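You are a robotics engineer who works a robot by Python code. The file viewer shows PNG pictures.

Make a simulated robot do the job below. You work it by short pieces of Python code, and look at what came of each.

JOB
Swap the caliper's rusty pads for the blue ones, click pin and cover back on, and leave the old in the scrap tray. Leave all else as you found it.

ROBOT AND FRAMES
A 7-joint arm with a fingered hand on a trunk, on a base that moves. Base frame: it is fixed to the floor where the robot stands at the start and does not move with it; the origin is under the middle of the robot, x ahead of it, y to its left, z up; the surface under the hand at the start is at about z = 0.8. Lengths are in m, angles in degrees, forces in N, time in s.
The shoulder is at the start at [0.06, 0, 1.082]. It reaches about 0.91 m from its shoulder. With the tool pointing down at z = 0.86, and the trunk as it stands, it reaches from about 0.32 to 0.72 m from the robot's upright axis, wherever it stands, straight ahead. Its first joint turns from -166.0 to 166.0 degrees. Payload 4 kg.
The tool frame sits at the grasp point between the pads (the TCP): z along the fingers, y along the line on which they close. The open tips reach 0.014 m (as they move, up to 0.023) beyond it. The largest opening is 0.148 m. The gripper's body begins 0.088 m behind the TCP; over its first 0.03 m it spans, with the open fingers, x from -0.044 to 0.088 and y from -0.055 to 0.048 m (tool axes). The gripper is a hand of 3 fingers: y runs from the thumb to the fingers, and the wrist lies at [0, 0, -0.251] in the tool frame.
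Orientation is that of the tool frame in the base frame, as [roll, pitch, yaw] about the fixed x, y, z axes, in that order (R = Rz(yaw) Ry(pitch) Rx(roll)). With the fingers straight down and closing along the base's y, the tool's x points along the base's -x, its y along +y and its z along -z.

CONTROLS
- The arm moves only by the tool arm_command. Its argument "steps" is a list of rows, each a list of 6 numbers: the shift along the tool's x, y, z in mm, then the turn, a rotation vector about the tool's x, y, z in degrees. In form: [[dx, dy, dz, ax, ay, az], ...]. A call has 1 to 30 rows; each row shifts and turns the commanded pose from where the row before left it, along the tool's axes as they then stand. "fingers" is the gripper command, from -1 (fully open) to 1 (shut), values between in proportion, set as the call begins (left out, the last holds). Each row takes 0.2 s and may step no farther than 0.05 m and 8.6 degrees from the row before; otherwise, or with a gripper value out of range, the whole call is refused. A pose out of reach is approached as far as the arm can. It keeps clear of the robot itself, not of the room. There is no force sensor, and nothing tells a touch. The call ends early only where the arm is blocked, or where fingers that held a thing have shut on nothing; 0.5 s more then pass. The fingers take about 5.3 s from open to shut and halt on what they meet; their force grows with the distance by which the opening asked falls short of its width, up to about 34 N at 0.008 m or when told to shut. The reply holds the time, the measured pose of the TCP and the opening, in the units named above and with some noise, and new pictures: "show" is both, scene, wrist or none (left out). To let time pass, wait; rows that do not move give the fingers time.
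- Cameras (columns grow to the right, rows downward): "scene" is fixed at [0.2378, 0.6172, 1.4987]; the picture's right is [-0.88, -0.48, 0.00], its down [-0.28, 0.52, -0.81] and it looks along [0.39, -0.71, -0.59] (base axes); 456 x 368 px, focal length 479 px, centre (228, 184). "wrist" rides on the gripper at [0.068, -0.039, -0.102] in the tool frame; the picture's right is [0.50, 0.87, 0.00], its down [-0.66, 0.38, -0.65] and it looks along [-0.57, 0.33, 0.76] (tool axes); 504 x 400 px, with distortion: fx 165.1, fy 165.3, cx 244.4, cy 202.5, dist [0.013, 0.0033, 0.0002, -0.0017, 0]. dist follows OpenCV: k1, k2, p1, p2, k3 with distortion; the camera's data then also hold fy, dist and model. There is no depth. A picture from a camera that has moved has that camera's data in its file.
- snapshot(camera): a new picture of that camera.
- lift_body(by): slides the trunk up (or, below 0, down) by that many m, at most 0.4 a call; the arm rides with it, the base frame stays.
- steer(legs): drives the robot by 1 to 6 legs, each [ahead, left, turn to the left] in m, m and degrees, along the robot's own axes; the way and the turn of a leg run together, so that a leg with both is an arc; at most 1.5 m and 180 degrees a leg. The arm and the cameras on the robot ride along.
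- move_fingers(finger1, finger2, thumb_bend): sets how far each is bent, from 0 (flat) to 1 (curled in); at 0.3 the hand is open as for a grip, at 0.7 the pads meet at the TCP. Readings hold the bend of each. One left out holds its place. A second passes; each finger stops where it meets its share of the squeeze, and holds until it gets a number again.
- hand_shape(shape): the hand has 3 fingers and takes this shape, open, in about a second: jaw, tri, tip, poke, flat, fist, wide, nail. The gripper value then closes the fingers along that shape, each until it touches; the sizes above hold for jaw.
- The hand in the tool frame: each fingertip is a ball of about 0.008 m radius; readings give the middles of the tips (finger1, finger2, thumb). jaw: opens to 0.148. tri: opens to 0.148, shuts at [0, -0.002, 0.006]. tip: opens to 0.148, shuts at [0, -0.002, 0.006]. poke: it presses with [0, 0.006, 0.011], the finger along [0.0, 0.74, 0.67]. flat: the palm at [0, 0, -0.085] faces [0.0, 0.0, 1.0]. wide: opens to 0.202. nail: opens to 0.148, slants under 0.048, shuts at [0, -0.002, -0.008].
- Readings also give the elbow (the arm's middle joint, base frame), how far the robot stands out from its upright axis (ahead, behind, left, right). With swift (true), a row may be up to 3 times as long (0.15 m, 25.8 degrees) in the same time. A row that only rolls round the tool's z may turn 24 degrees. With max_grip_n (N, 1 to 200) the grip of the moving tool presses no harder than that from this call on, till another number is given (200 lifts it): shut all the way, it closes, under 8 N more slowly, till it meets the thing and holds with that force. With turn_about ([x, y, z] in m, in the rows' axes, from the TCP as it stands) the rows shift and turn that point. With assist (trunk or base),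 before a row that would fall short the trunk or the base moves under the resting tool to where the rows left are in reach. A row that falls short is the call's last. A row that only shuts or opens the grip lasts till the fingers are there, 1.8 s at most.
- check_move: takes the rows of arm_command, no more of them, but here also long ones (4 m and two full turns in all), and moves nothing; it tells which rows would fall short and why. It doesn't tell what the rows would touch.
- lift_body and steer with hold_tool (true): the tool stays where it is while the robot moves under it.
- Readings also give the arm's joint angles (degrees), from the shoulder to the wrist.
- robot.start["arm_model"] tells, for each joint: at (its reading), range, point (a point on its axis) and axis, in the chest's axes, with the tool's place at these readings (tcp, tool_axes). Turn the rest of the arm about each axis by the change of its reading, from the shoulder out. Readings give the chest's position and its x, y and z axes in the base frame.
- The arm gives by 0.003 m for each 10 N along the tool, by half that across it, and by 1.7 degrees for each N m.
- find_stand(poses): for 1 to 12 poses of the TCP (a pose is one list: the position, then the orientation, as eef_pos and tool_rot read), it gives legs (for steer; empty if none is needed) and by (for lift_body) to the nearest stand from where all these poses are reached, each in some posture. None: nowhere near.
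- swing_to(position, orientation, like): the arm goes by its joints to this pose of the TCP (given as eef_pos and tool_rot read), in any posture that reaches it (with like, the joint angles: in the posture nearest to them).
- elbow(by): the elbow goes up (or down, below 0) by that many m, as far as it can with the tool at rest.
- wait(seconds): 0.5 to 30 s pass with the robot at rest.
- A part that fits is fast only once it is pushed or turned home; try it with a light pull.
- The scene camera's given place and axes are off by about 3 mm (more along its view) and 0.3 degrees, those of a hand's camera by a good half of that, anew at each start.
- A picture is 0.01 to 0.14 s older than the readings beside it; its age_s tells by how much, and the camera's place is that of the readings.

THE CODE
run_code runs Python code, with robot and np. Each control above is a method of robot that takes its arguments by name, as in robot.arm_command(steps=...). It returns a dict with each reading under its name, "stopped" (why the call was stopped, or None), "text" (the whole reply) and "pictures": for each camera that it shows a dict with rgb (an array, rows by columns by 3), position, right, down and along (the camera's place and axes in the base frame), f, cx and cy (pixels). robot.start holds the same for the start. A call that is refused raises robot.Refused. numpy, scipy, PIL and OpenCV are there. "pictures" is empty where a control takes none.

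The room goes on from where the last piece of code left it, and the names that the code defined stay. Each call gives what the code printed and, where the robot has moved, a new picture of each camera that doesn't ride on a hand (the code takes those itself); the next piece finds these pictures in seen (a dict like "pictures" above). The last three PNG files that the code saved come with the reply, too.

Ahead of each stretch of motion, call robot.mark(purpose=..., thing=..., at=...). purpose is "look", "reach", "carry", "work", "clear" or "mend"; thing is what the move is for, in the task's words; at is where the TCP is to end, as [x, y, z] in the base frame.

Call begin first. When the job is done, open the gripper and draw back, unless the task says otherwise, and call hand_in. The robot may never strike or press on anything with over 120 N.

Request:
begin()

```text
The code runs in /workdir/runs/start0.
t: 0.0
eef_pos: [0.4014, -0.2413, 1.1407]
tool_rot: [-180.0, 0.1, 180.0]
finger_gap: 0.1478
shape: jaw
bend: [0.3, 0.3, 0.3]
fingertips: [[0.0711, 0.0417, 0.006], [-0.0711, 0.0408, 0.0063], [-0.0002, -0.0822, 0.0062]]
joint angles: [45.6, 9.8, 12.1, 89.5, -2.0, 80.9, -123.4]
elbow: [0.1292, -0.0602, 1.4079]
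trunk travel left (down, up): [-0.517, 0.073]
robot x, y, heading: [-0.0025, -0.0038, 0.1]
stands out: [0.484, 0.285, 0.325, 0.332]
chest position: [-0.0008, -0.0006, 1.0808]
chest axes: [[1.0, 0.0, 0.0], [0.0, 1.0, 0.0], [0.0, 0.0, 1.0]]
at 0 s; pictures: scene
```

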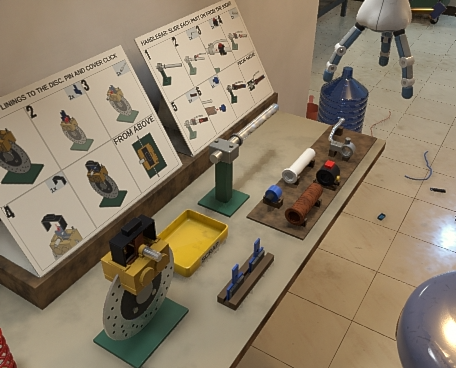

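```python
from PIL import Image
import json
print({k:v for k,v in robot.start.items() if k not in ('pictures','text')})
s=robot.snapshot(camera='scene'); w=robot.snapshot(camera='wrist')
print(s.keys())
P=s['pictures']['scene']; print({k:v for k,v in P.items() if k!='rgb'})
W=w['pictures']['wrist']; print({k:v for k,v in W.items() if k!='rgb'})
def save(rgb,name,box=None,sc=3):
    im=Image.fromarray(np.asarray(rgb).astype(np.uint8))
    if box: im=im.crop(box)
    im=im.resize((int(im.width*sc),int(im.height*sc)),Image.LANCZOS); im.save(name)
save(P['rgb'],'a.png',None,3)
save(P['rgb'],'b.png',(0,30,200,290),5)
save(W['rgb'],'c.png',None,2)
```

```text
{'stopped': None, 't': 0.0, 'eef_pos': [0.4014, -0.2413, 1.1407], 'tool_rot': [-180.0, 0.1, 180.0], 'finger_gap': 0.1478, 'shape': 'jaw', 'bend': [0.3, 0.3, 0.3], 'fingertips': [[0.0711, 0.0417, 0.006], [-0.0711, 0.0408, 0.0063], [-0.0002, -0.0822, 0.0062]], 'joint angles': [45.6, 9.8, 12.1, 89.5, -2.0, 80.9, -123.4], 'elbow': [0.1292, -0.0602, 1.4079], 'trunk travel left (down, up)': [-0.517, 0.073], 'robot x, y, heading': [-0.0025, -0.0038, 0.1], 'stands out': [0.484, 0.285, 0.325, 0.332], 'chest position': [-0.0008, -0.0006, 1.0808], 'chest axes': [[1.0, 0.0, 0.0], [0.0, 1.0, 0.0], [0.0, 0.0, 1.0]], 'arm_model': {'at': [45.64, 9.8, 12.06, 89.49, -2.04, 80.91, -123.4], 'range': [[-164.0, 164.0], [-84.0, 118.0], [-147.0, 147.0], [2.0, 147.0], [-164.0, 164.0], [-115.0, 115.0], [-172.0, 172.0]], 'point': [[0.06, 0.0, -0.1617], [0.06, 0.0, 0.0002], [0.072, -0.0123, 0.0997], [0.1301, -0.0608, 0.3258], [0.2194, -0.1214, 0.3455], [0.4007, -0.241, 0.3108], [0.4007, -0.241, 0.2408]], 'axis': [[0.0, 0.0, -1.0], [0.715, 0.6992, 0.0], [0.119, -0.1217, 0.9854], [0.5552, 0.8309, 0.0356], [0.8242, -0.5439, -0.1577], [0.5509, 0.8346,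 0.0004], [0.0005, 0.0002, -1.0]], 'slides': [False, False, False, False, False, False, False], 'tcp': [0.4008, -0.2409, 0.0601], 'tool_axes': [[-1.0, 0.0005, -0.0005], [0.0005, 1.0, 0.0002], [0.0005, 0.0002, -1.0]]}}
dict_keys(['stopped', 'text', 'taken', 'pictures'])
{'position': array([0.2378, 0.6172, 1.4987]), 'right': array([-0.877 , -0.4805,  0.    ]), 'down': array([-0.2838,  0.5179, -0.807 ]), 'along': array([ 0.3877, -0.7077, -0.5906]), 'f': 478.9, 'cx': 228.0, 'cy': 184.0, 'age_s': 0.066}
{'position': array([ 0.3328, -0.2802,  1.2446]), 'right': array([-4.993e-01,  8.665e-01,  3.000e-04]), 'down': array([0.6556, 0.3775, 0.654 ]), 'along': array([ 0.5666,  0.3267, -0.7565]), 'f': 165.1, 'cx': 244.4, 'cy': 202.5, 'fy': 165.3, 'dist': array([ 0.013 ,  0.0033,  0.0002, -0.0017,  0.    ]), 'model': 'radial', 'age_s': 0.085}
at 0 s; pictures: a.png, b.png, c.png
```

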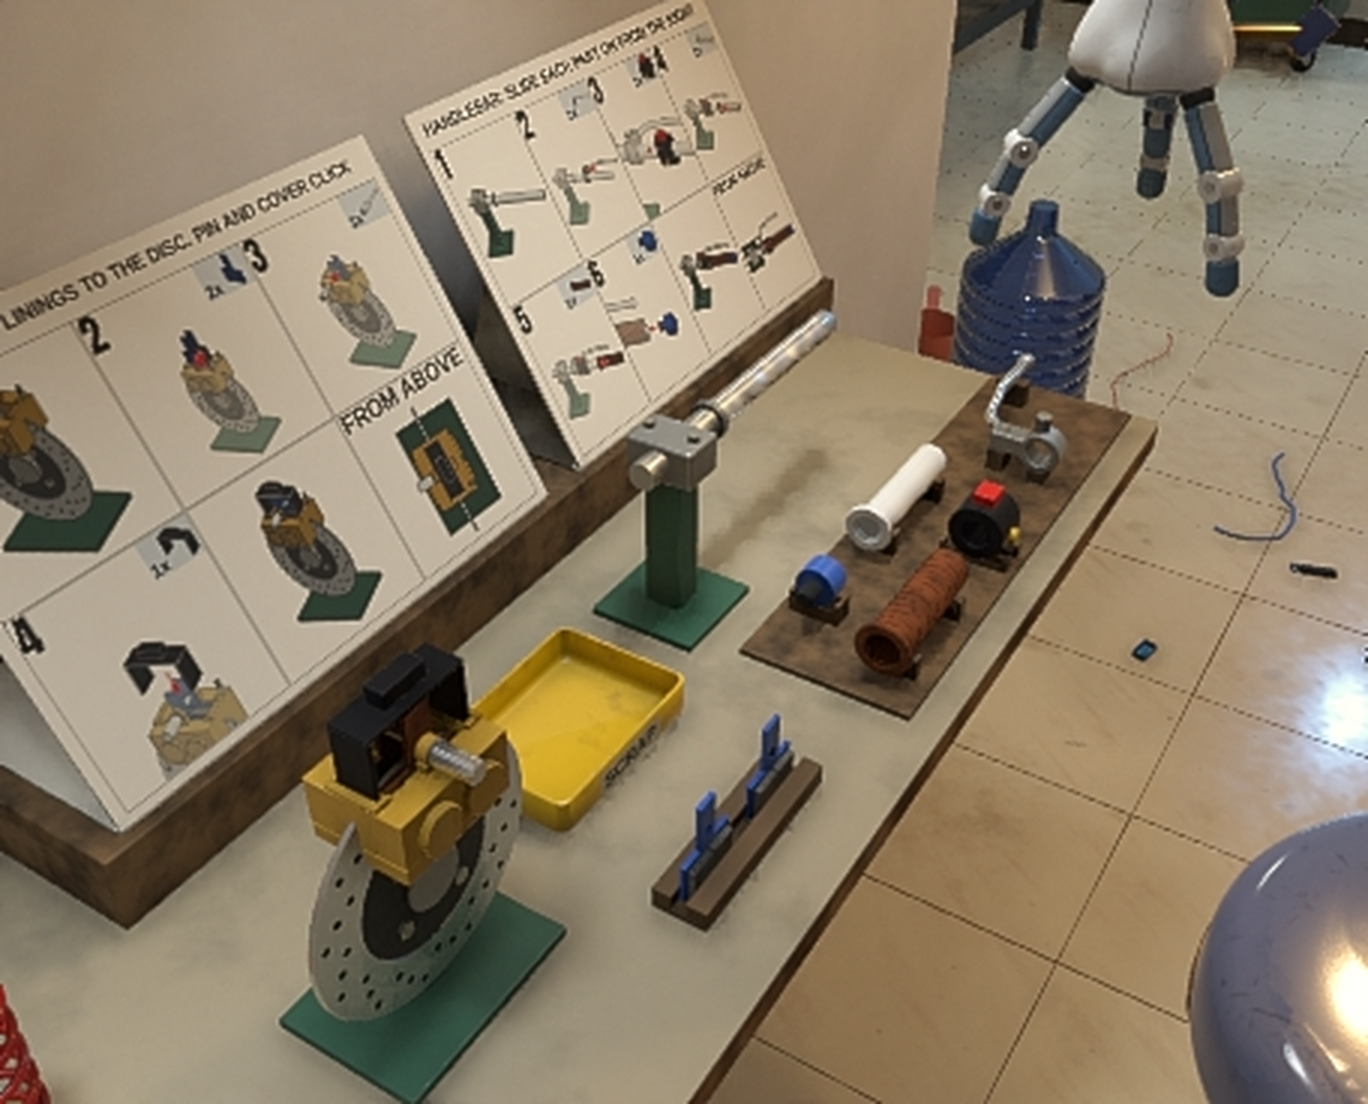

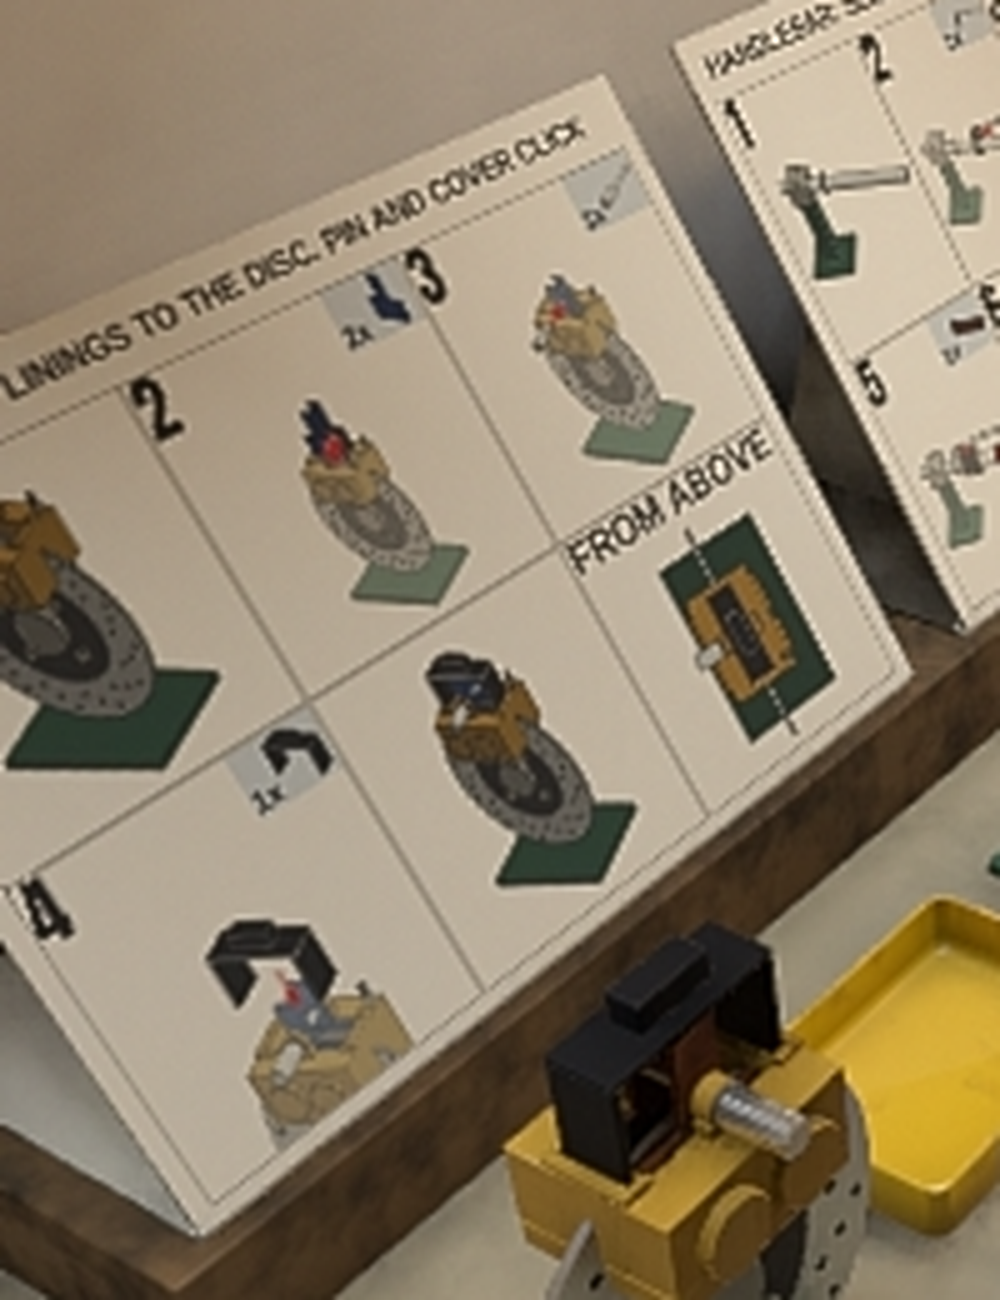

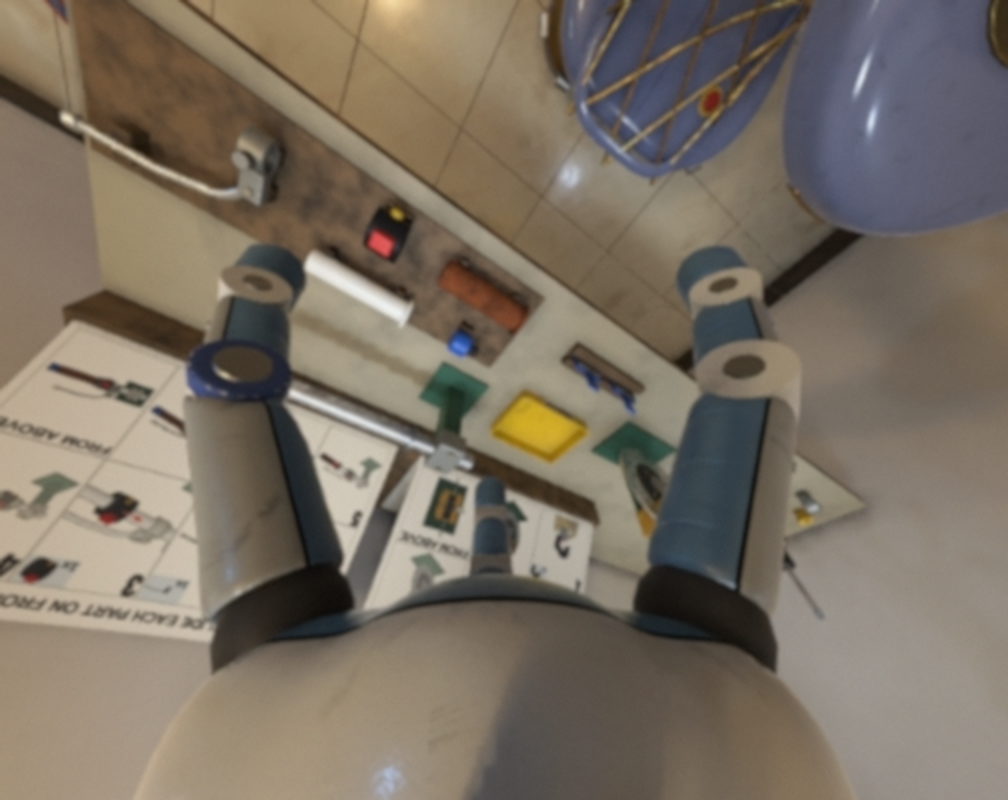

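```python
import cv2
from scipy.spatial.transform import Rotation as Rot
def snap(cam,n=8):
    ps=[robot.snapshot(camera=cam)['pictures'][cam] for _ in range(n)]
    p=dict(ps[-1]); p['rgb']=np.mean([q['rgb'].astype(float) for q in ps],0)
    for k in ('position','right','down','along'): p[k]=np.mean([q[k] for q in ps],0)
    return p
def ray(p,u,v):
    if 'dist' in p:
        K=np.array([[p['f'],0,p['cx']],[0,p['fy'],p['cy']],[0,0,1]])
        x,y=cv2.undistortPoints(np.array([[[u,v]]],float),K,np.array(p['dist'],float))[0,0]
    else: x,y=(u-p['cx'])/p['f'],(v-p['cy'])/p['f']
    d=p['along']+x*p['right']+y*p['down']; return d/np.linalg.norm(d)
def onz(p,u,v,z):
    d=ray(p,u,v); return p['position']+d*(z-p['position'][2])/d[2]
def proj(p,X):
    X=np.atleast_2d(np.array(X,float))-p['position']
    c=np.stack([X@p['right'],X@p['down'],X@p['along']],1)
    if 'dist' in p:
        K=np.array([[p['f'],0,p['cx']],[0,p['fy'],p['cy']],[0,0,1]])
        return cv2.projectPoints(c,np.zeros(3),np.zeros(3),K,np.array(p['dist'],float))[0][:,0]
    return np.stack([p['cx']+p['f']*c[:,0]/c[:,2],p['cy']+p['f']*c[:,1]/c[:,2]],1)
def tri(obs):
    A=np.zeros((3,3));b=np.zeros(3)
    for p,u,v in obs:
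        d=ray(p,u,v);M=np.eye(3)-np.outer(d,d);A+=M;b+=M@p['position']
    X=np.linalg.solve(A,b)
    return X,[np.round(proj(p,X)[0]-[u,v],1) for p,u,v in obs]
from PIL import ImageDraw
def zoom(p,name,box,sc=8,gamma=1.0,grid=10,pts=None,lines=None):
    rgb=np.clip(p['rgb'],0,255)
    rgb=255*(rgb/255.)**gamma
    x0,y0,x1,y1=box
    c=cv2.resize(rgb[y0:y1,x0:x1].astype(np.float32),None,fx=sc,fy=sc,interpolation=cv2.INTER_CUBIC)
    im=Image.fromarray(np.clip(c,0,255).astype(np.uint8)); d=ImageDraw.Draw(im)
    f=lambda u,v:((u-x0+.5)*sc,(v-y0+.5)*sc)
    if grid:
        for u in range((x0//grid+1)*grid,x1,grid):
            X=f(u,0)[0]; d.line([(X,0),(X,8)],fill=(255,255,0)); d.text((X+2,8),str(u),fill=(0,255,255))
            for v in range((y0//grid+1)*grid,y1,grid):
                Y=f(0,v)[1]; d.point([(X,Y),(X+1,Y),(X-1,Y),(X,Y+1),(X,Y-1)],fill=(0,255,255))
        for v in range((y0//grid+1)*grid,y1,grid):
            Y=f(0,v)[1]; d.line([(0,Y),(8,Y)],fill=(255,255,0)); d.text((10,Y-5),str(v),fill=(0,255,255))
    if pts is not None:
        for u,v in proj(p,pts):
            X,Y=f(u,v); d.ellipse([X-3,Y-3,X+3,Y+3],outline=(255,0,255))
    if lines is not None:
        for L in lines:
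            q=[f(u,v) for u,v in proj(p,L)]; d.line(q,fill=(255,0,255))
    im.save(name)
S0=snap('scene',16); W0=snap('wrist',16)
zoom(S0,'a.png',(85,200,205,368),7,0.7)
zoom(S0,'b.png',(205,225,290,320),11,0.8)
zoom(S0,'c.png',(95,208,180,300),12,0.55)
```

```text
at 0 s; pictures: a.png, b.png, c.png
```

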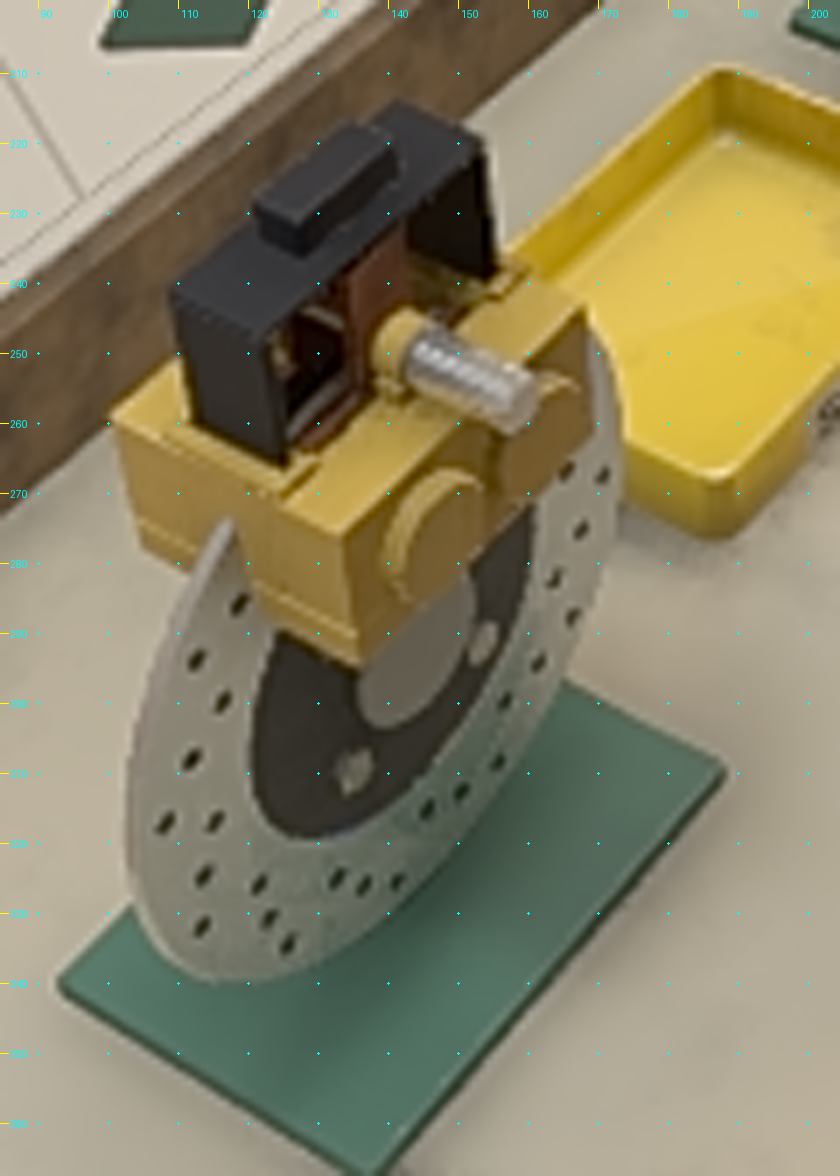

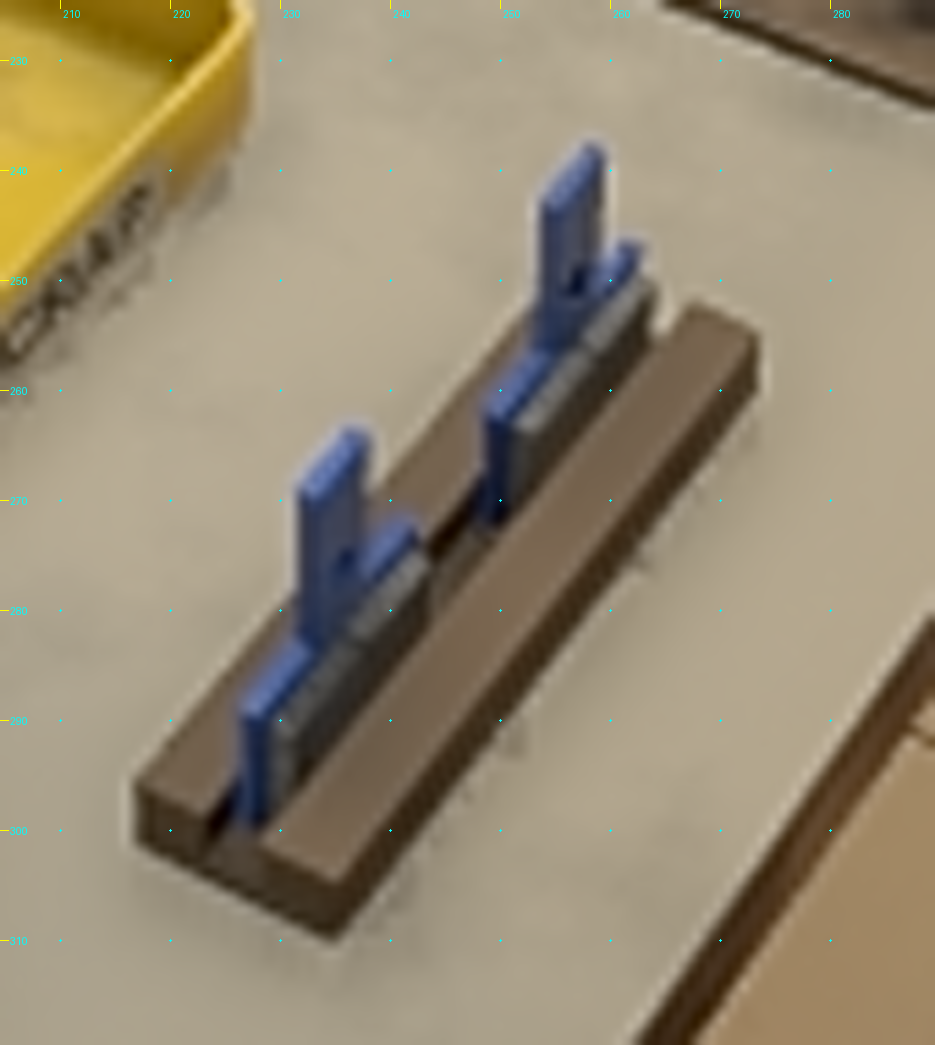

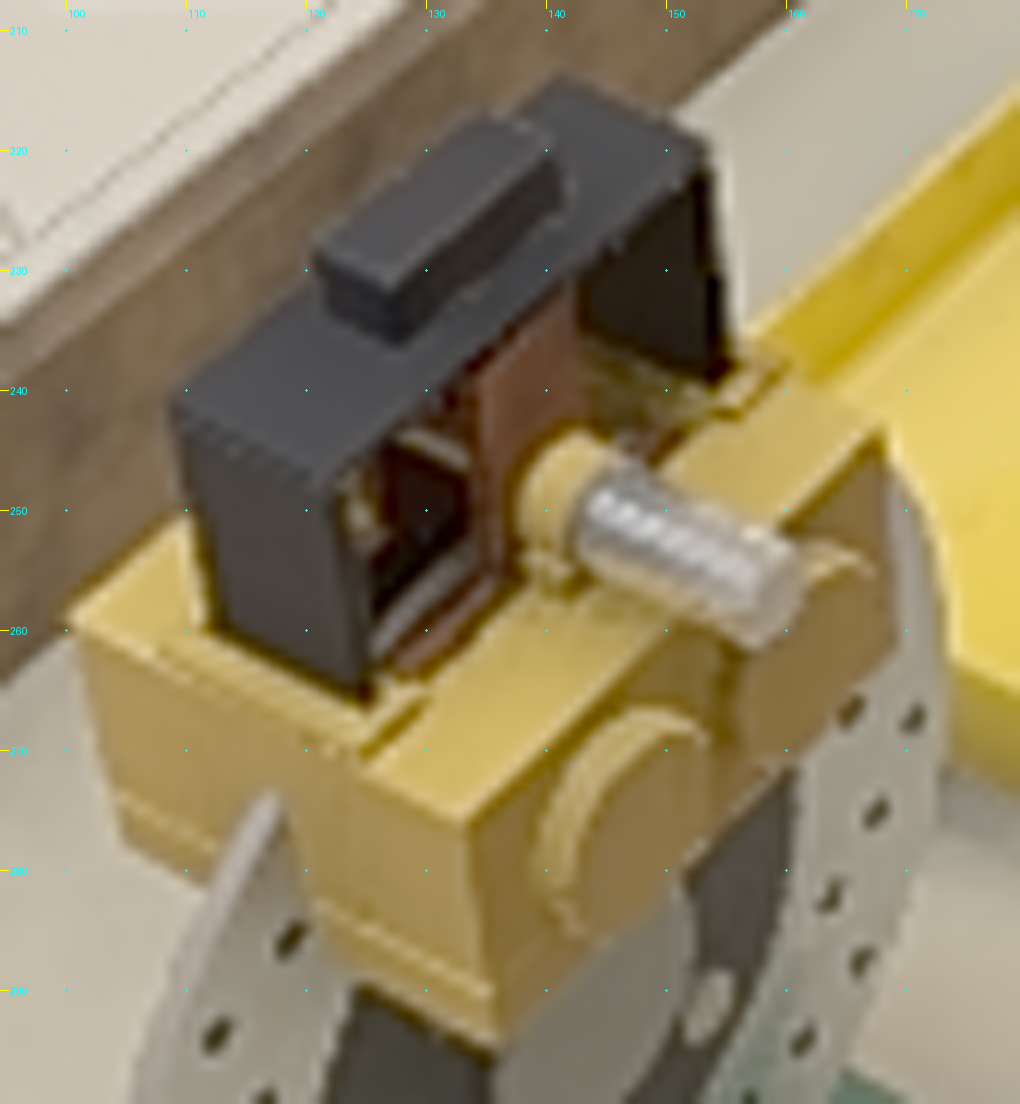

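```python
np.set_printoptions(precision=4,suppress=True)
for n,(u,v,z) in dict(baseL=(93,340,.806),baseR=(188,309,.806),baseF=(137.5,367.5,.806),rackFb=(234.7,310,.8),rackLb=(217,300.5,.8),rackRb=(273.5,260,.8),trayF=(186,277,.8),trayR=(227,239,.8),edge1=(384,141,.8),edge2=(232,367,.8)).items():
    print(n,onz(S0,u,v,z), proj(W0,onz(S0,u,v,z)))
zoom(W0,'a.png',(235,160,355,280),8,0.8)
zoom(S0,'b.png',(0,40,190,290),5,1,grid=0)
```

```text
baseL [0.6781 0.2897 0.806 ] [[318.8056 238.4032]]
baseR [0.5723 0.1569 0.806 ] [[314.5109 212.0417]]
baseF [0.5801 0.2951 0.806 ] [[338.3668 225.7432]]
rackFb [0.4995 0.1141 0.8   ] [[320.6404 192.8579]]
rackLb [0.5386 0.1105 0.8   ] [[311.4169 200.1286]]
rackRb [ 0.4899 -0.0353  0.8   ] [[288.036  171.3164]]
trayF [0.6207 0.089  0.8   ] [[291.2537 212.4523]]
trayR [ 0.6028 -0.0446  0.8   ] [[264.5626 195.2538]]
edge1 [ 0.4097 -0.6109  0.8   ] [[ 30.2884 -37.1713]]
edge2 [0.4491 0.2179 0.8   ] [[353.8207 194.737 ]]
at 0 s; pictures: a.png, b.png
```

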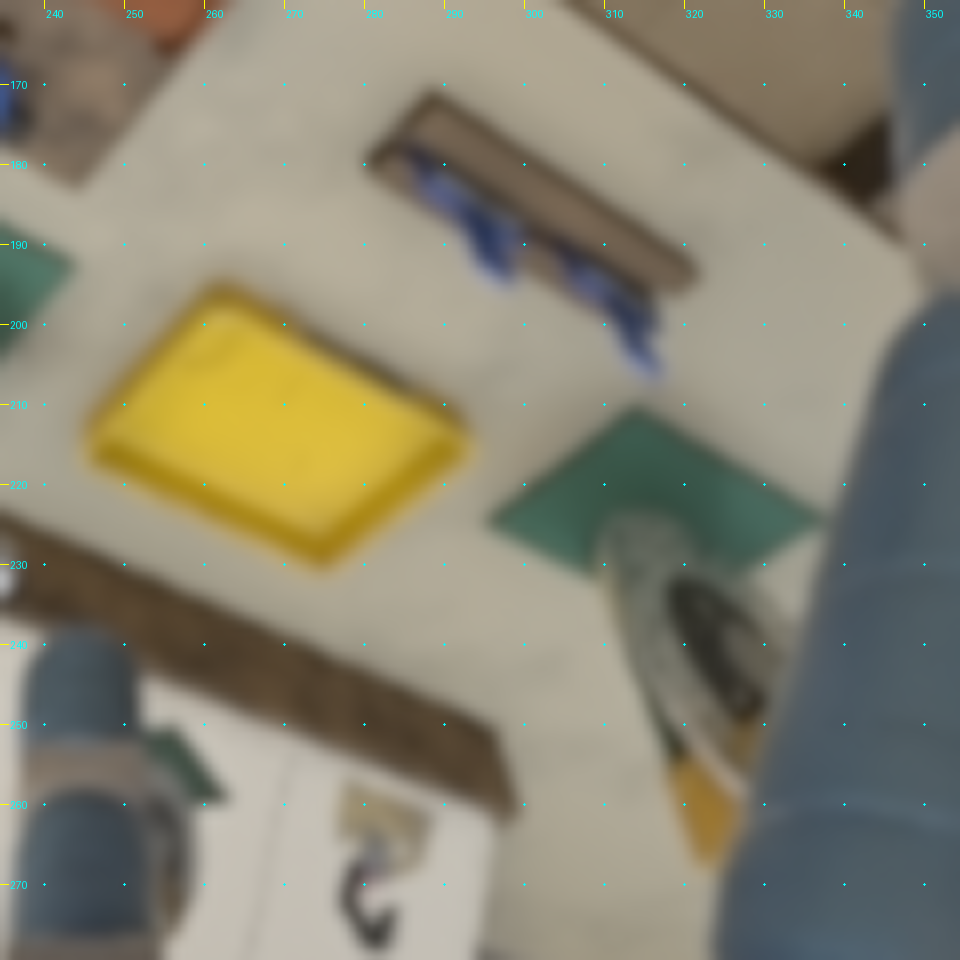

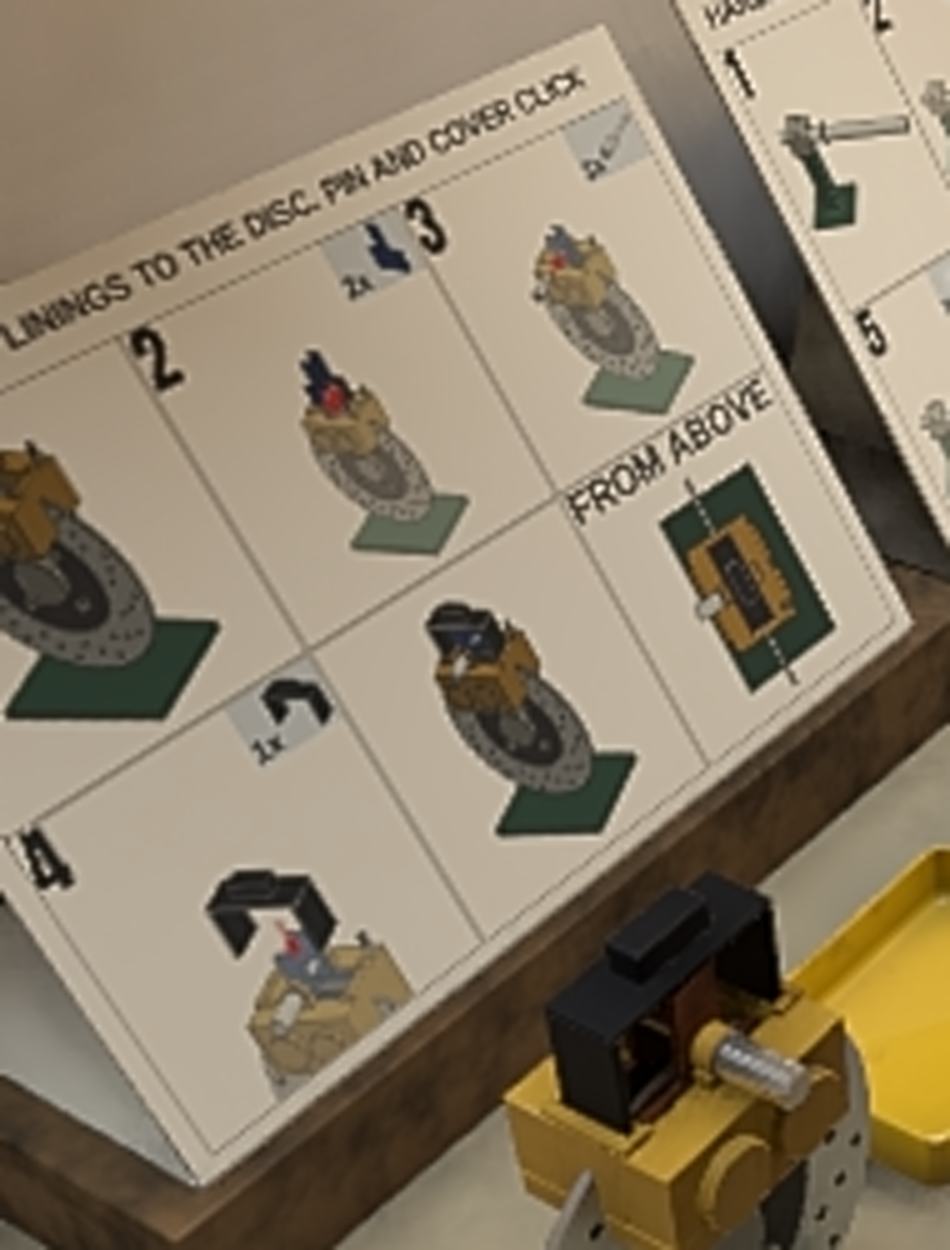

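```python
from scipy.optimize import least_squares
yaw=np.radians(-3.2); C0=np.array([0.6252,0.2233,0]); A=np.array([np.cos(yaw),np.sin(yaw),0]); B=np.array([-np.sin(yaw),np.cos(yaw),0]); Z=np.array([0,0,1.])
def cal(a,b,z): return C0+a*A+b*B+z*Z
def uncal(X): X=np.array(X)-C0; return np.array([X@A,X@B,X[2]])
def fitrect(px):
    def r(q):
        a,ha,hb,z=q; out=[]
        for (sa,sb),uv in px.items(): out+=list(proj(S0,cal(a+sa*ha,sb*hb,z))[0]-uv)
        return out
    o=least_squares(r,[0,.01,.03,1.0]); return o.x,np.round(o.fun,1)
print('cover',fitrect({(1,1):(108.7,241),(-1,1):(121.5,247.3),(-1,-1):(153.3,219.8),(1,-1):(141,213.5)}))
print('rib',fitrect({(1,1):(121,229),(-1,1):(127,231.7),(-1,-1):(140.3,220.3),(1,-1):(134.5,217)}))
print('body',fitrect({(1,1):(100.3,258.5),(-1,1):(133.3,275.7),(-1,-1):(168,243.3)}))
def onb(p,u,v,b=0):
    d=ray(p,u,v); t=(b-(p['position']-C0)@B)/(d@B); return uncal(p['position']+t*d)
def ona(p,u,v,a=0):
    d=ray(p,u,v); t=(a-(p['position']-C0)@A)/(d@A); return uncal(p['position']+t*d)
print('pin end',onb(S0,159,257.8),'pin start',onb(S0,145,250.3),'boss',onb(S0,141,248))
print('pad1 top',tri([(S0,234.7,266.5),(W0,316,205.5)]))
print('pad2 top',tri([(S0,256.6,240.5),(W0,297.3,193.5)]))
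for uv in [(217,296),(235.3,304.7),(273.3,255),(268,252)]: print(onz(S0,*uv,.812))
for uv in [(187,209),(227.5,226),(187,268),(153,240)]: print(onz(S0,*uv,.822))
```

```text
cover (array([-0.0112,  0.0122,  0.0353,  1.0308]), array([-0.1, -0.1,  0. , -0.1,  0.2, -0.3, -0.1,  0.5]))
rib (array([-0.0113,  0.0057,  0.0148,  1.0414]), array([-0.1, -0.2, -0.1, -0.1,  0.2, -0.2,  0. ,  0.5]))
body (array([-0.0106,  0.0324,  0.0399,  0.9885]), array([-0.1,  0.1,  0.2,  0.1, -0.2, -0.2]))
pin end [-0.0586  0.      0.9988] pin start [-0.0325 -0.      1.0005] boss [-0.0249 -0.      1.0013]
pad1 top (array([0.5176, 0.0783, 0.869 ]), [array([0.9, 0.7]), array([-0.3,  0.5])])
pad2 top (array([ 0.5121, -0.0021,  0.8685]), [array([1.2, 0.9]), array([-0.5,  0.9])])
[0.5387 0.1101 0.812 ]
[0.4997 0.1117 0.812 ]
[ 0.4918 -0.0367  0.812 ]
[ 0.5048 -0.0394  0.812 ]
[ 0.7169 -0.0668  0.822 ]
[ 0.61   -0.0599  0.822 ]
[0.6195 0.0851 0.822 ]
[0.7237 0.0522 0.822 ]
at 0 s; pictures: none, as the robot has not moved
```

```python
C0=C0-0.011*A   # caliper frame: a=0 in the disc plane
print(C0)
def Rdown(deg):  # deg=0: thumb at -Y ; +90: thumb at +X ; -90: thumb at -X
    return Rot.from_euler('z',deg,degrees=True).as_matrix()@np.diag([-1.,1,-1])
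def rpy(R): return list(Rot.from_matrix(R).as_euler('xyz',degrees=True))
def rows_for(p0,R0,poses):
    out=[];p=np.array(p0);R=R0
    for q,Q in poses:
        out.append(list(R.T@(q-p)*1000)+list(Rot.from_matrix(R.T@Q).as_rotvec(degrees=True)));p=q;R=Q
    return [[float(x) for x in r] for r in out]
p0=np.array([0.4007,-0.241,1.141]);R0=Rdown(0)
tests={'cover':(cal(0,0,1.10),-93.2),'pin':(cal(-.035,0,1.01),-3.2),'far':(cal(.01,0,1.10),86.8),'rack+':(np.array([.517,.078,.87]),86.5),'rack-':(np.array([.512,0,.87]),-93.5),'tray':(np.array([.67,0,.86]),-93.5)}
for k,(q,d) in tests.items():
    r=robot.check_move(steps=rows_for(p0,R0,[(q,Rdown(d))])); print(k,r['text'])
print(robot.find_stand(poses=[[float(x) for x in list(q)+rpy(Rdown(d))] for q,d in tests.values()])['text'])
print('ear',onb(S0,134.5,239,.009),onb(S0,142.6,232,-.009),onb(S0,133,239,.009))
```

```text
[0.6142 0.2239 0.    ]
cover every row is in reach
fingertips at the last pose, as now bent (base frame): [[0.66, 0.292, 1.095], [0.652, 0.151, 1.095], [0.533, 0.228, 1.095]]
pin every row is in reach
fingertips at the last pose, as now bent (base frame): [[0.511, 0.271, 1.005], [0.653, 0.263, 1.005], [0.575, 0.144, 1.005]]
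far every row is in reach
fingertips at the last pose, as now bent (base frame): [[0.58, 0.155, 1.095], [0.588, 0.297, 1.095], [0.706, 0.219, 1.095]]
rack+ every row is in reach
fingertips at the last pose, as now bent (base frame): [[0.472, 0.01, 0.865], [0.481, 0.151, 0.865], [0.599, 0.073, 0.865]]
rack- every row is in reach
fingertips at the last pose, as now bent (base frame): [[0.558, 0.068, 0.865], [0.549, -0.073, 0.865], [0.431, 0.005, 0.864]]
tray every row is in reach
fingertips at the last pose, as now bent (base frame): [[0.716, 0.068, 0.855], [0.707, -0.073, 0.855], [0.589, 0.005, 0.855]]
legs: [[0.15, 0.075, 0.0]]
by: 0.0
ear [-0.0128  0.009   1.0259] [-0.0127 -0.009   1.0257] [-0.0097  0.009   1.0245]
at 0 s; pictures: scene
```

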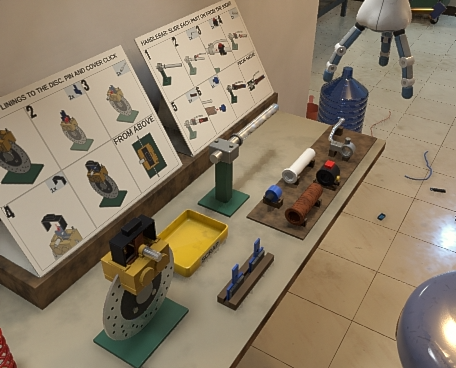

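```python
for z in (0.1,0.2,0.3,0.4):
    print(z,[onz(W0,u,v,z) for u,v in [(322,88),(300,72),(287,50),(272,20)]])
zoom(W0,'a.png',(230,0,504,200),4,0.8,grid=20)
zoom(S0,'b.png',(220,100,456,368),4,0.8,grid=20)
```

```text
0.1 [array([0.2218, 0.1681, 0.1   ]), array([0.2306, 0.0101, 0.1   ]), array([ 0.1986, -0.1068,  0.1   ]), array([ 0.1558, -0.2321,  0.1   ])]
0.2 [array([0.2315, 0.1289, 0.2   ]), array([ 0.2395, -0.0153,  0.2   ]), array([ 0.2104, -0.1219,  0.2   ]), array([ 0.1713, -0.2363,  0.2   ])]
0.3 [array([0.2412, 0.0898, 0.3   ]), array([ 0.2484, -0.0406,  0.3   ]), array([ 0.2221, -0.1371,  0.3   ]), array([ 0.1868, -0.2405,  0.3   ])]
0.4 [array([0.2509, 0.0506, 0.4   ]), array([ 0.2574, -0.066 ,  0.4   ]), array([ 0.2338, -0.1522,  0.4   ]), array([ 0.2022, -0.2447,  0.4   ])]
at 0 s; pictures: a.png, b.png
```

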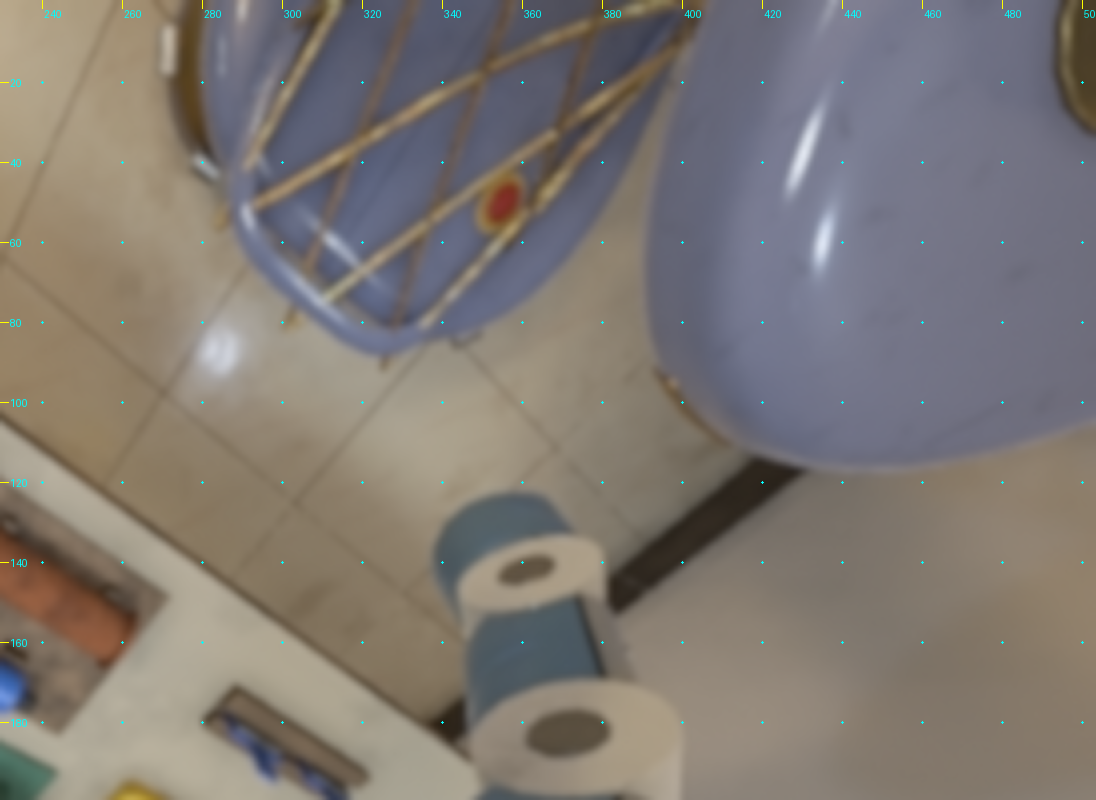

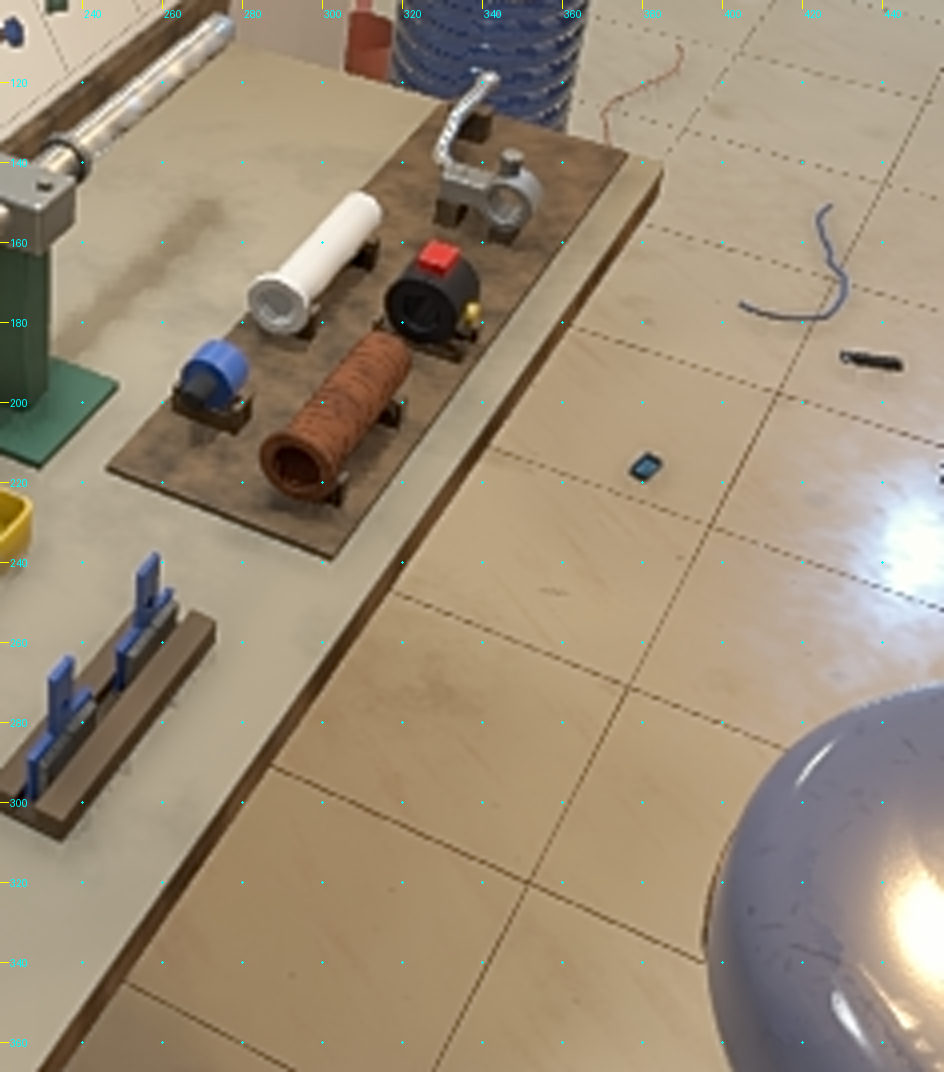

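```python
from scipy.spatial.transform import Slerp
CAMP=None
def meas(r): return np.array(r['eef_pos']),Rot.from_euler('xyz',r['tool_rot'],degrees=True).as_matrix()
ST={}
def brief(r):
    p,R=meas(r); ST['r']=r
    print('t',r['t'],'stop',r['stopped'],'p',p,'cal',uncal(p),'rot',r['tool_rot'],'gap',r['finger_gap'],'bend',r['bend'])
    print('  tips',r['fingertips'],'J',r['joint angles'],'chest',r['chest position'])
    if 'p' in ST: print('  err mm',np.round((p-ST['p'])*1000,1),'deg',np.round(Rot.from_matrix(R@ST['R'].T).as_rotvec(degrees=True),2))
def plan(way,v=0.04,w=8.0,rad=0.0):
    # way: list of (p,R); polyline with rounded corners, eased ends
    P=[ST['p']]+[np.array(q,float) for q,_ in way]; Rs=[ST['R']]
    for _,Q in way: Rs.append(Rs[-1] if Q is None else Q)
    dp=[];dR=[]
    for i in range(len(P)-1):
        rv=Rot.from_matrix(Rs[i].T@Rs[i+1]).as_rotvec()
        n=max(2,int(np.ceil(40*max(np.linalg.norm(P[i+1]-P[i])/v,np.degrees(np.linalg.norm(rv))/w))))
        for s in np.arange(n)/n: dp.append(P[i]+(P[i+1]-P[i])*s); dR.append(Rs[i]@Rot.from_rotvec(rv*s).as_matrix())
    dp.append(P[-1]);dR.append(Rs[-1]); N=len(dp)-1
    n=int(np.ceil(N/40.))
    sp=np.ones(n) if n<2 else np.array([.5]+[1]*(n-1)+[.5])
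    idx=np.round(np.cumsum(sp)/sp.sum()*N).astype(int)
    return [(dp[i],dR[i]) for i in idx]
def go(way,v=0.04,w=8.0,pad=0,quiet=False,**kw):
    poses=plan(way,v,w); rows=rows_for(ST['p'],ST['R'],poses)+[[0.]*6]*pad
    assert len(rows)<=30,len(rows)
    r=robot.arm_command(steps=rows,**kw)
    ST['p'],ST['R']=poses[-1]; ST['r']=r
    if r['stopped']: print('STOPPED',r['text'])
    if not quiet: brief(r)
    return r
def mark(purpose,thing,at): robot.mark(purpose=purpose,thing=thing,at=[float(x) for x in at])
def gv(gap): return float(1-2*gap/0.148)
mark('reach','cover',cal(0,0,1.045))
r=robot.steer(legs=[[0.08,0,0]]); brief(r); print(r['robot x, y, heading'])
W1=snap('wrist',24)
print(W1['position']-W0['position'],W1['right'],W0['right'])
```

```text
t 1.4 stop None p [ 0.481  -0.2409  1.14  ] cal [-0.1071 -0.4715  1.14  ] rot [-180.0, 0.1, 180.0] gap 0.1478 bend [0.3, 0.3, 0.3]
  tips [[0.0711, 0.0417, 0.006], [-0.0711, 0.0408, 0.0063], [-0.0002, -0.0822, 0.0062]] J [45.6, 9.8, 12.1, 89.5, -2.0, 80.9, -123.4] chest [0.0804, -0.0004, 1.0819]
[0.0817, 0.001, 0.1]
[ 0.0809 -0.0001 -0.0015] [-0.4995  0.8662  0.0001] [-0.4993  0.8665  0.0003]
at 1 s; pictures: scene
```

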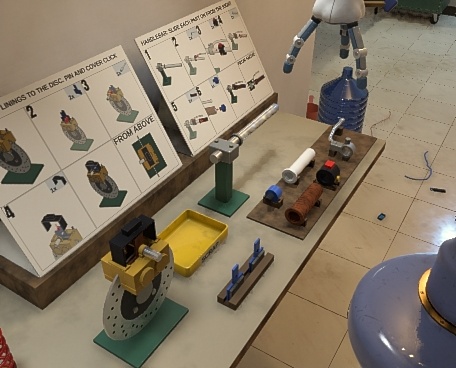

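```python
for i in range(4):
    s=robot.snapshot(camera='wrist'); q=s['pictures']['wrist']; print(q['position'],q['right'],q['along'],q['rgb'][100,100],s['text'][:200])
for i in range(4):
    r=robot.wait(seconds=0.5); q=robot.snapshot(camera='wrist')['pictures']['wrist']; p,R=meas(r)
    print(r['t'],r['eef_pos'],r['tool_rot'],r['fingertips'],q['position'],R.T@(q['position']-p),r['joint angles'],r['chest position'])
```

```text
[ 0.4137 -0.2803  1.2431] [-0.4995  0.8662  0.0001] [ 0.5665  0.3269 -0.7564] [174 159 128] taken
[ 0.4137 -0.2803  1.2431] [-0.4995  0.8662  0.0001] [ 0.5665  0.3269 -0.7564] [153 139 112] taken
[ 0.4137 -0.2803  1.2431] [-0.4995  0.8662  0.0001] [ 0.5665  0.3269 -0.7564] [164 149 121] taken
[ 0.4137 -0.2803  1.2431] [-0.4995  0.8662  0.0001] [ 0.5665  0.3269 -0.7564] [154 140 112] taken
1.9 [0.4804, -0.2406, 1.1406] [-180.0, 0.1, 180.0] [[0.0711, 0.0417, 0.006], [-0.0711, 0.0408, 0.0063], [-0.0002, -0.0822, 0.0062]] [ 0.4123 -0.2805  1.2426] [ 0.0679 -0.0399 -0.1021] [45.6, 9.8, 12.1, 89.5, -2.0, 80.9, -123.4] [0.0791, 0.0002, 1.082]
2.5 [0.4803, -0.2406, 1.1405] [-180.0, 0.1, 180.0] [[0.0711, 0.0417, 0.006], [-0.0711, 0.0408, 0.0063], [-0.0002, -0.0822, 0.0062]] [ 0.4123 -0.2805  1.2426] [ 0.0678 -0.0399 -0.1022] [45.6, 9.8, 12.1, 89.5, -2.0, 80.9, -123.4] [0.0791, 0.0002, 1.082]
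3.0 [0.4803, -0.2406, 1.1405] [-180.0, 0.1, 180.0] [[0.0711, 0.0417, 0.006], [-0.0711, 0.0408, 0.0063], [-0.0002, -0.0822, 0.0062]] [ 0.4123 -0.2805  1.2426] [ 0.0678 -0.0399 -0.1022] [45.6, 9.8, 12.1, 89.5, -2.0, 80.9, -123.4] [0.0791, 0.0002, 1.082]
3.5 [0.4803, -0.2406, 1.1405] [-180.0, 0.1, 180.0] [[0.0711, 0.0417, 0.006], [-0.0711, 0.0408, 0.0063], [-0.0002, -0.0822, 0.0062]] [ 0.4123 -0.2805  1.2426] [ 0.0678 -0.0399 -0.1022] [45.6, 9.8, 12.1, 89.5, -2.0, 80.9, -123.4] [0.0791, 0.0002, 1.082]
at 3 s; pictures: scene
```

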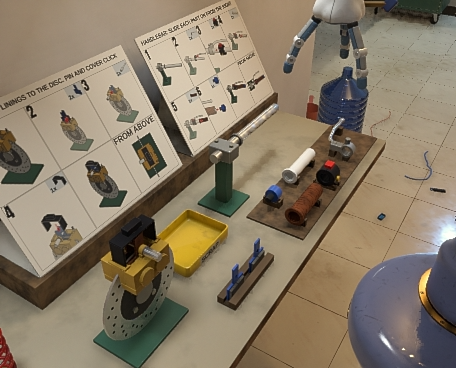

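```python
ST['p']=np.array([0.4806,-0.2409,1.1405]); ST['R']=Rdown(0)
YAW=-3.2
mark('reach','cover',cal(0,0,1.08))
r=go([(cal(-.02,-.06,1.115),Rdown(YAW-80)),(cal(0,0,1.08),Rdown(YAW-90))],v=0.04,w=8,fingers=gv(0.055))
W2=snap('wrist',24); S2=snap('scene',16)
W2['cmd']=(ST['p'].copy(),ST['R'].copy()); W2['r']=r
zoom(W2,'a.png',(0,0,504,400),2,0.8,grid=50)
zoom(S2,'b.png',(70,130,200,300),6,0.7)
```

```text
t 6.8 stop None p [0.6159 0.2237 1.08  ] cal [ 0.0017 -0.0001  1.08  ] rot [-179.7, -0.2, 86.9] gap 0.0543 bend [0.55, 0.55, 0.55]
  tips [[0.0306, 0.0173, 0.0055], [-0.03, 0.0172, 0.0059], [0.0002, -0.0357, 0.0057]] J [-11.6, 31.9, 21.9, 69.7, -11.3, 80.6, 35.6] chest [0.0792, 0.0003, 1.082]
  err mm [ 1.7 -0.2  0. ] deg [0.22 0.29 0.1 ]
at 7 s; pictures: scene, a.png, b.png
```

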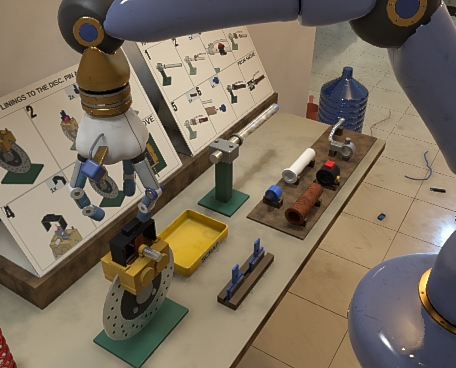

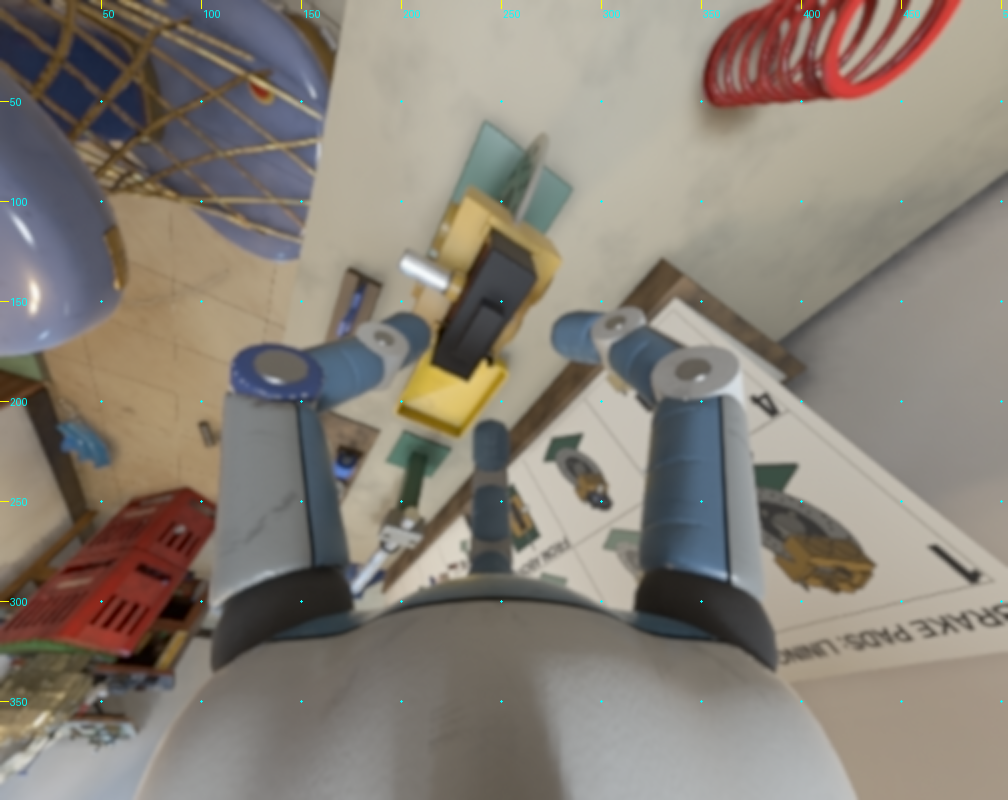

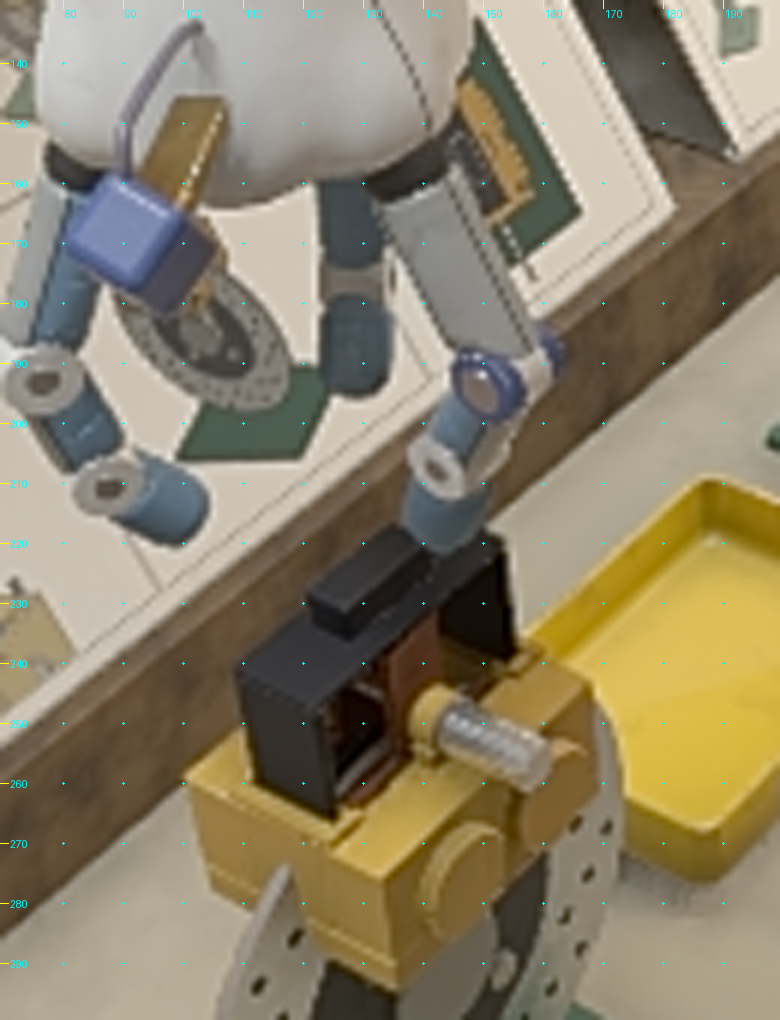

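```python
def boxl(a0,a1,b0,b1,z0,z1,f=None):
    f=f or cal
    c=[(a0,b0),(a1,b0),(a1,b1),(a0,b1),(a0,b0)]
    L=[[f(a,b,z) for a,b in c] for z in (z0,z1)]
    L+=[[f(a,b,z0),f(a,b,z1)] for a,b in c[:4]]
    return L
def rect(a0,a1,b0,b1,z,f=None): return boxl(a0,a1,b0,b1,z,z,f)[:1]
def circ(a,b,z,r,f=None):
    f=f or cal
    return [[f(a,b+r*np.cos(t),z+r*np.sin(t)) for t in np.linspace(0,2*np.pi,25)]]
M=rect(-.0122,.0122,-.0353,.0353,1.0308)+rect(-.0057,.0057,-.015,.015,1.0414)+rect(-.032,.0328,-.04,.04,.9885)+circ(-.0476,0,1.0,.006)+circ(-.0215,0,1.0,.006)+rect(-.038,.06,-.069,.069,.806)
def tipsW(r):
    p,R=meas(r); return [p+R@np.array(t) for t in r['fingertips']]
zoom(W2,'a.png',(185,50,305,230),7,0.6,lines=M,pts=tipsW(r))
zoom(W2,'b.png',(190,85,290,200),10,0.6)
zoom(S2,'c.png',(70,170,200,300),8,0.7,lines=M,pts=tipsW(r))
```

```text
at 7 s; pictures: a.png, b.png, c.png
```

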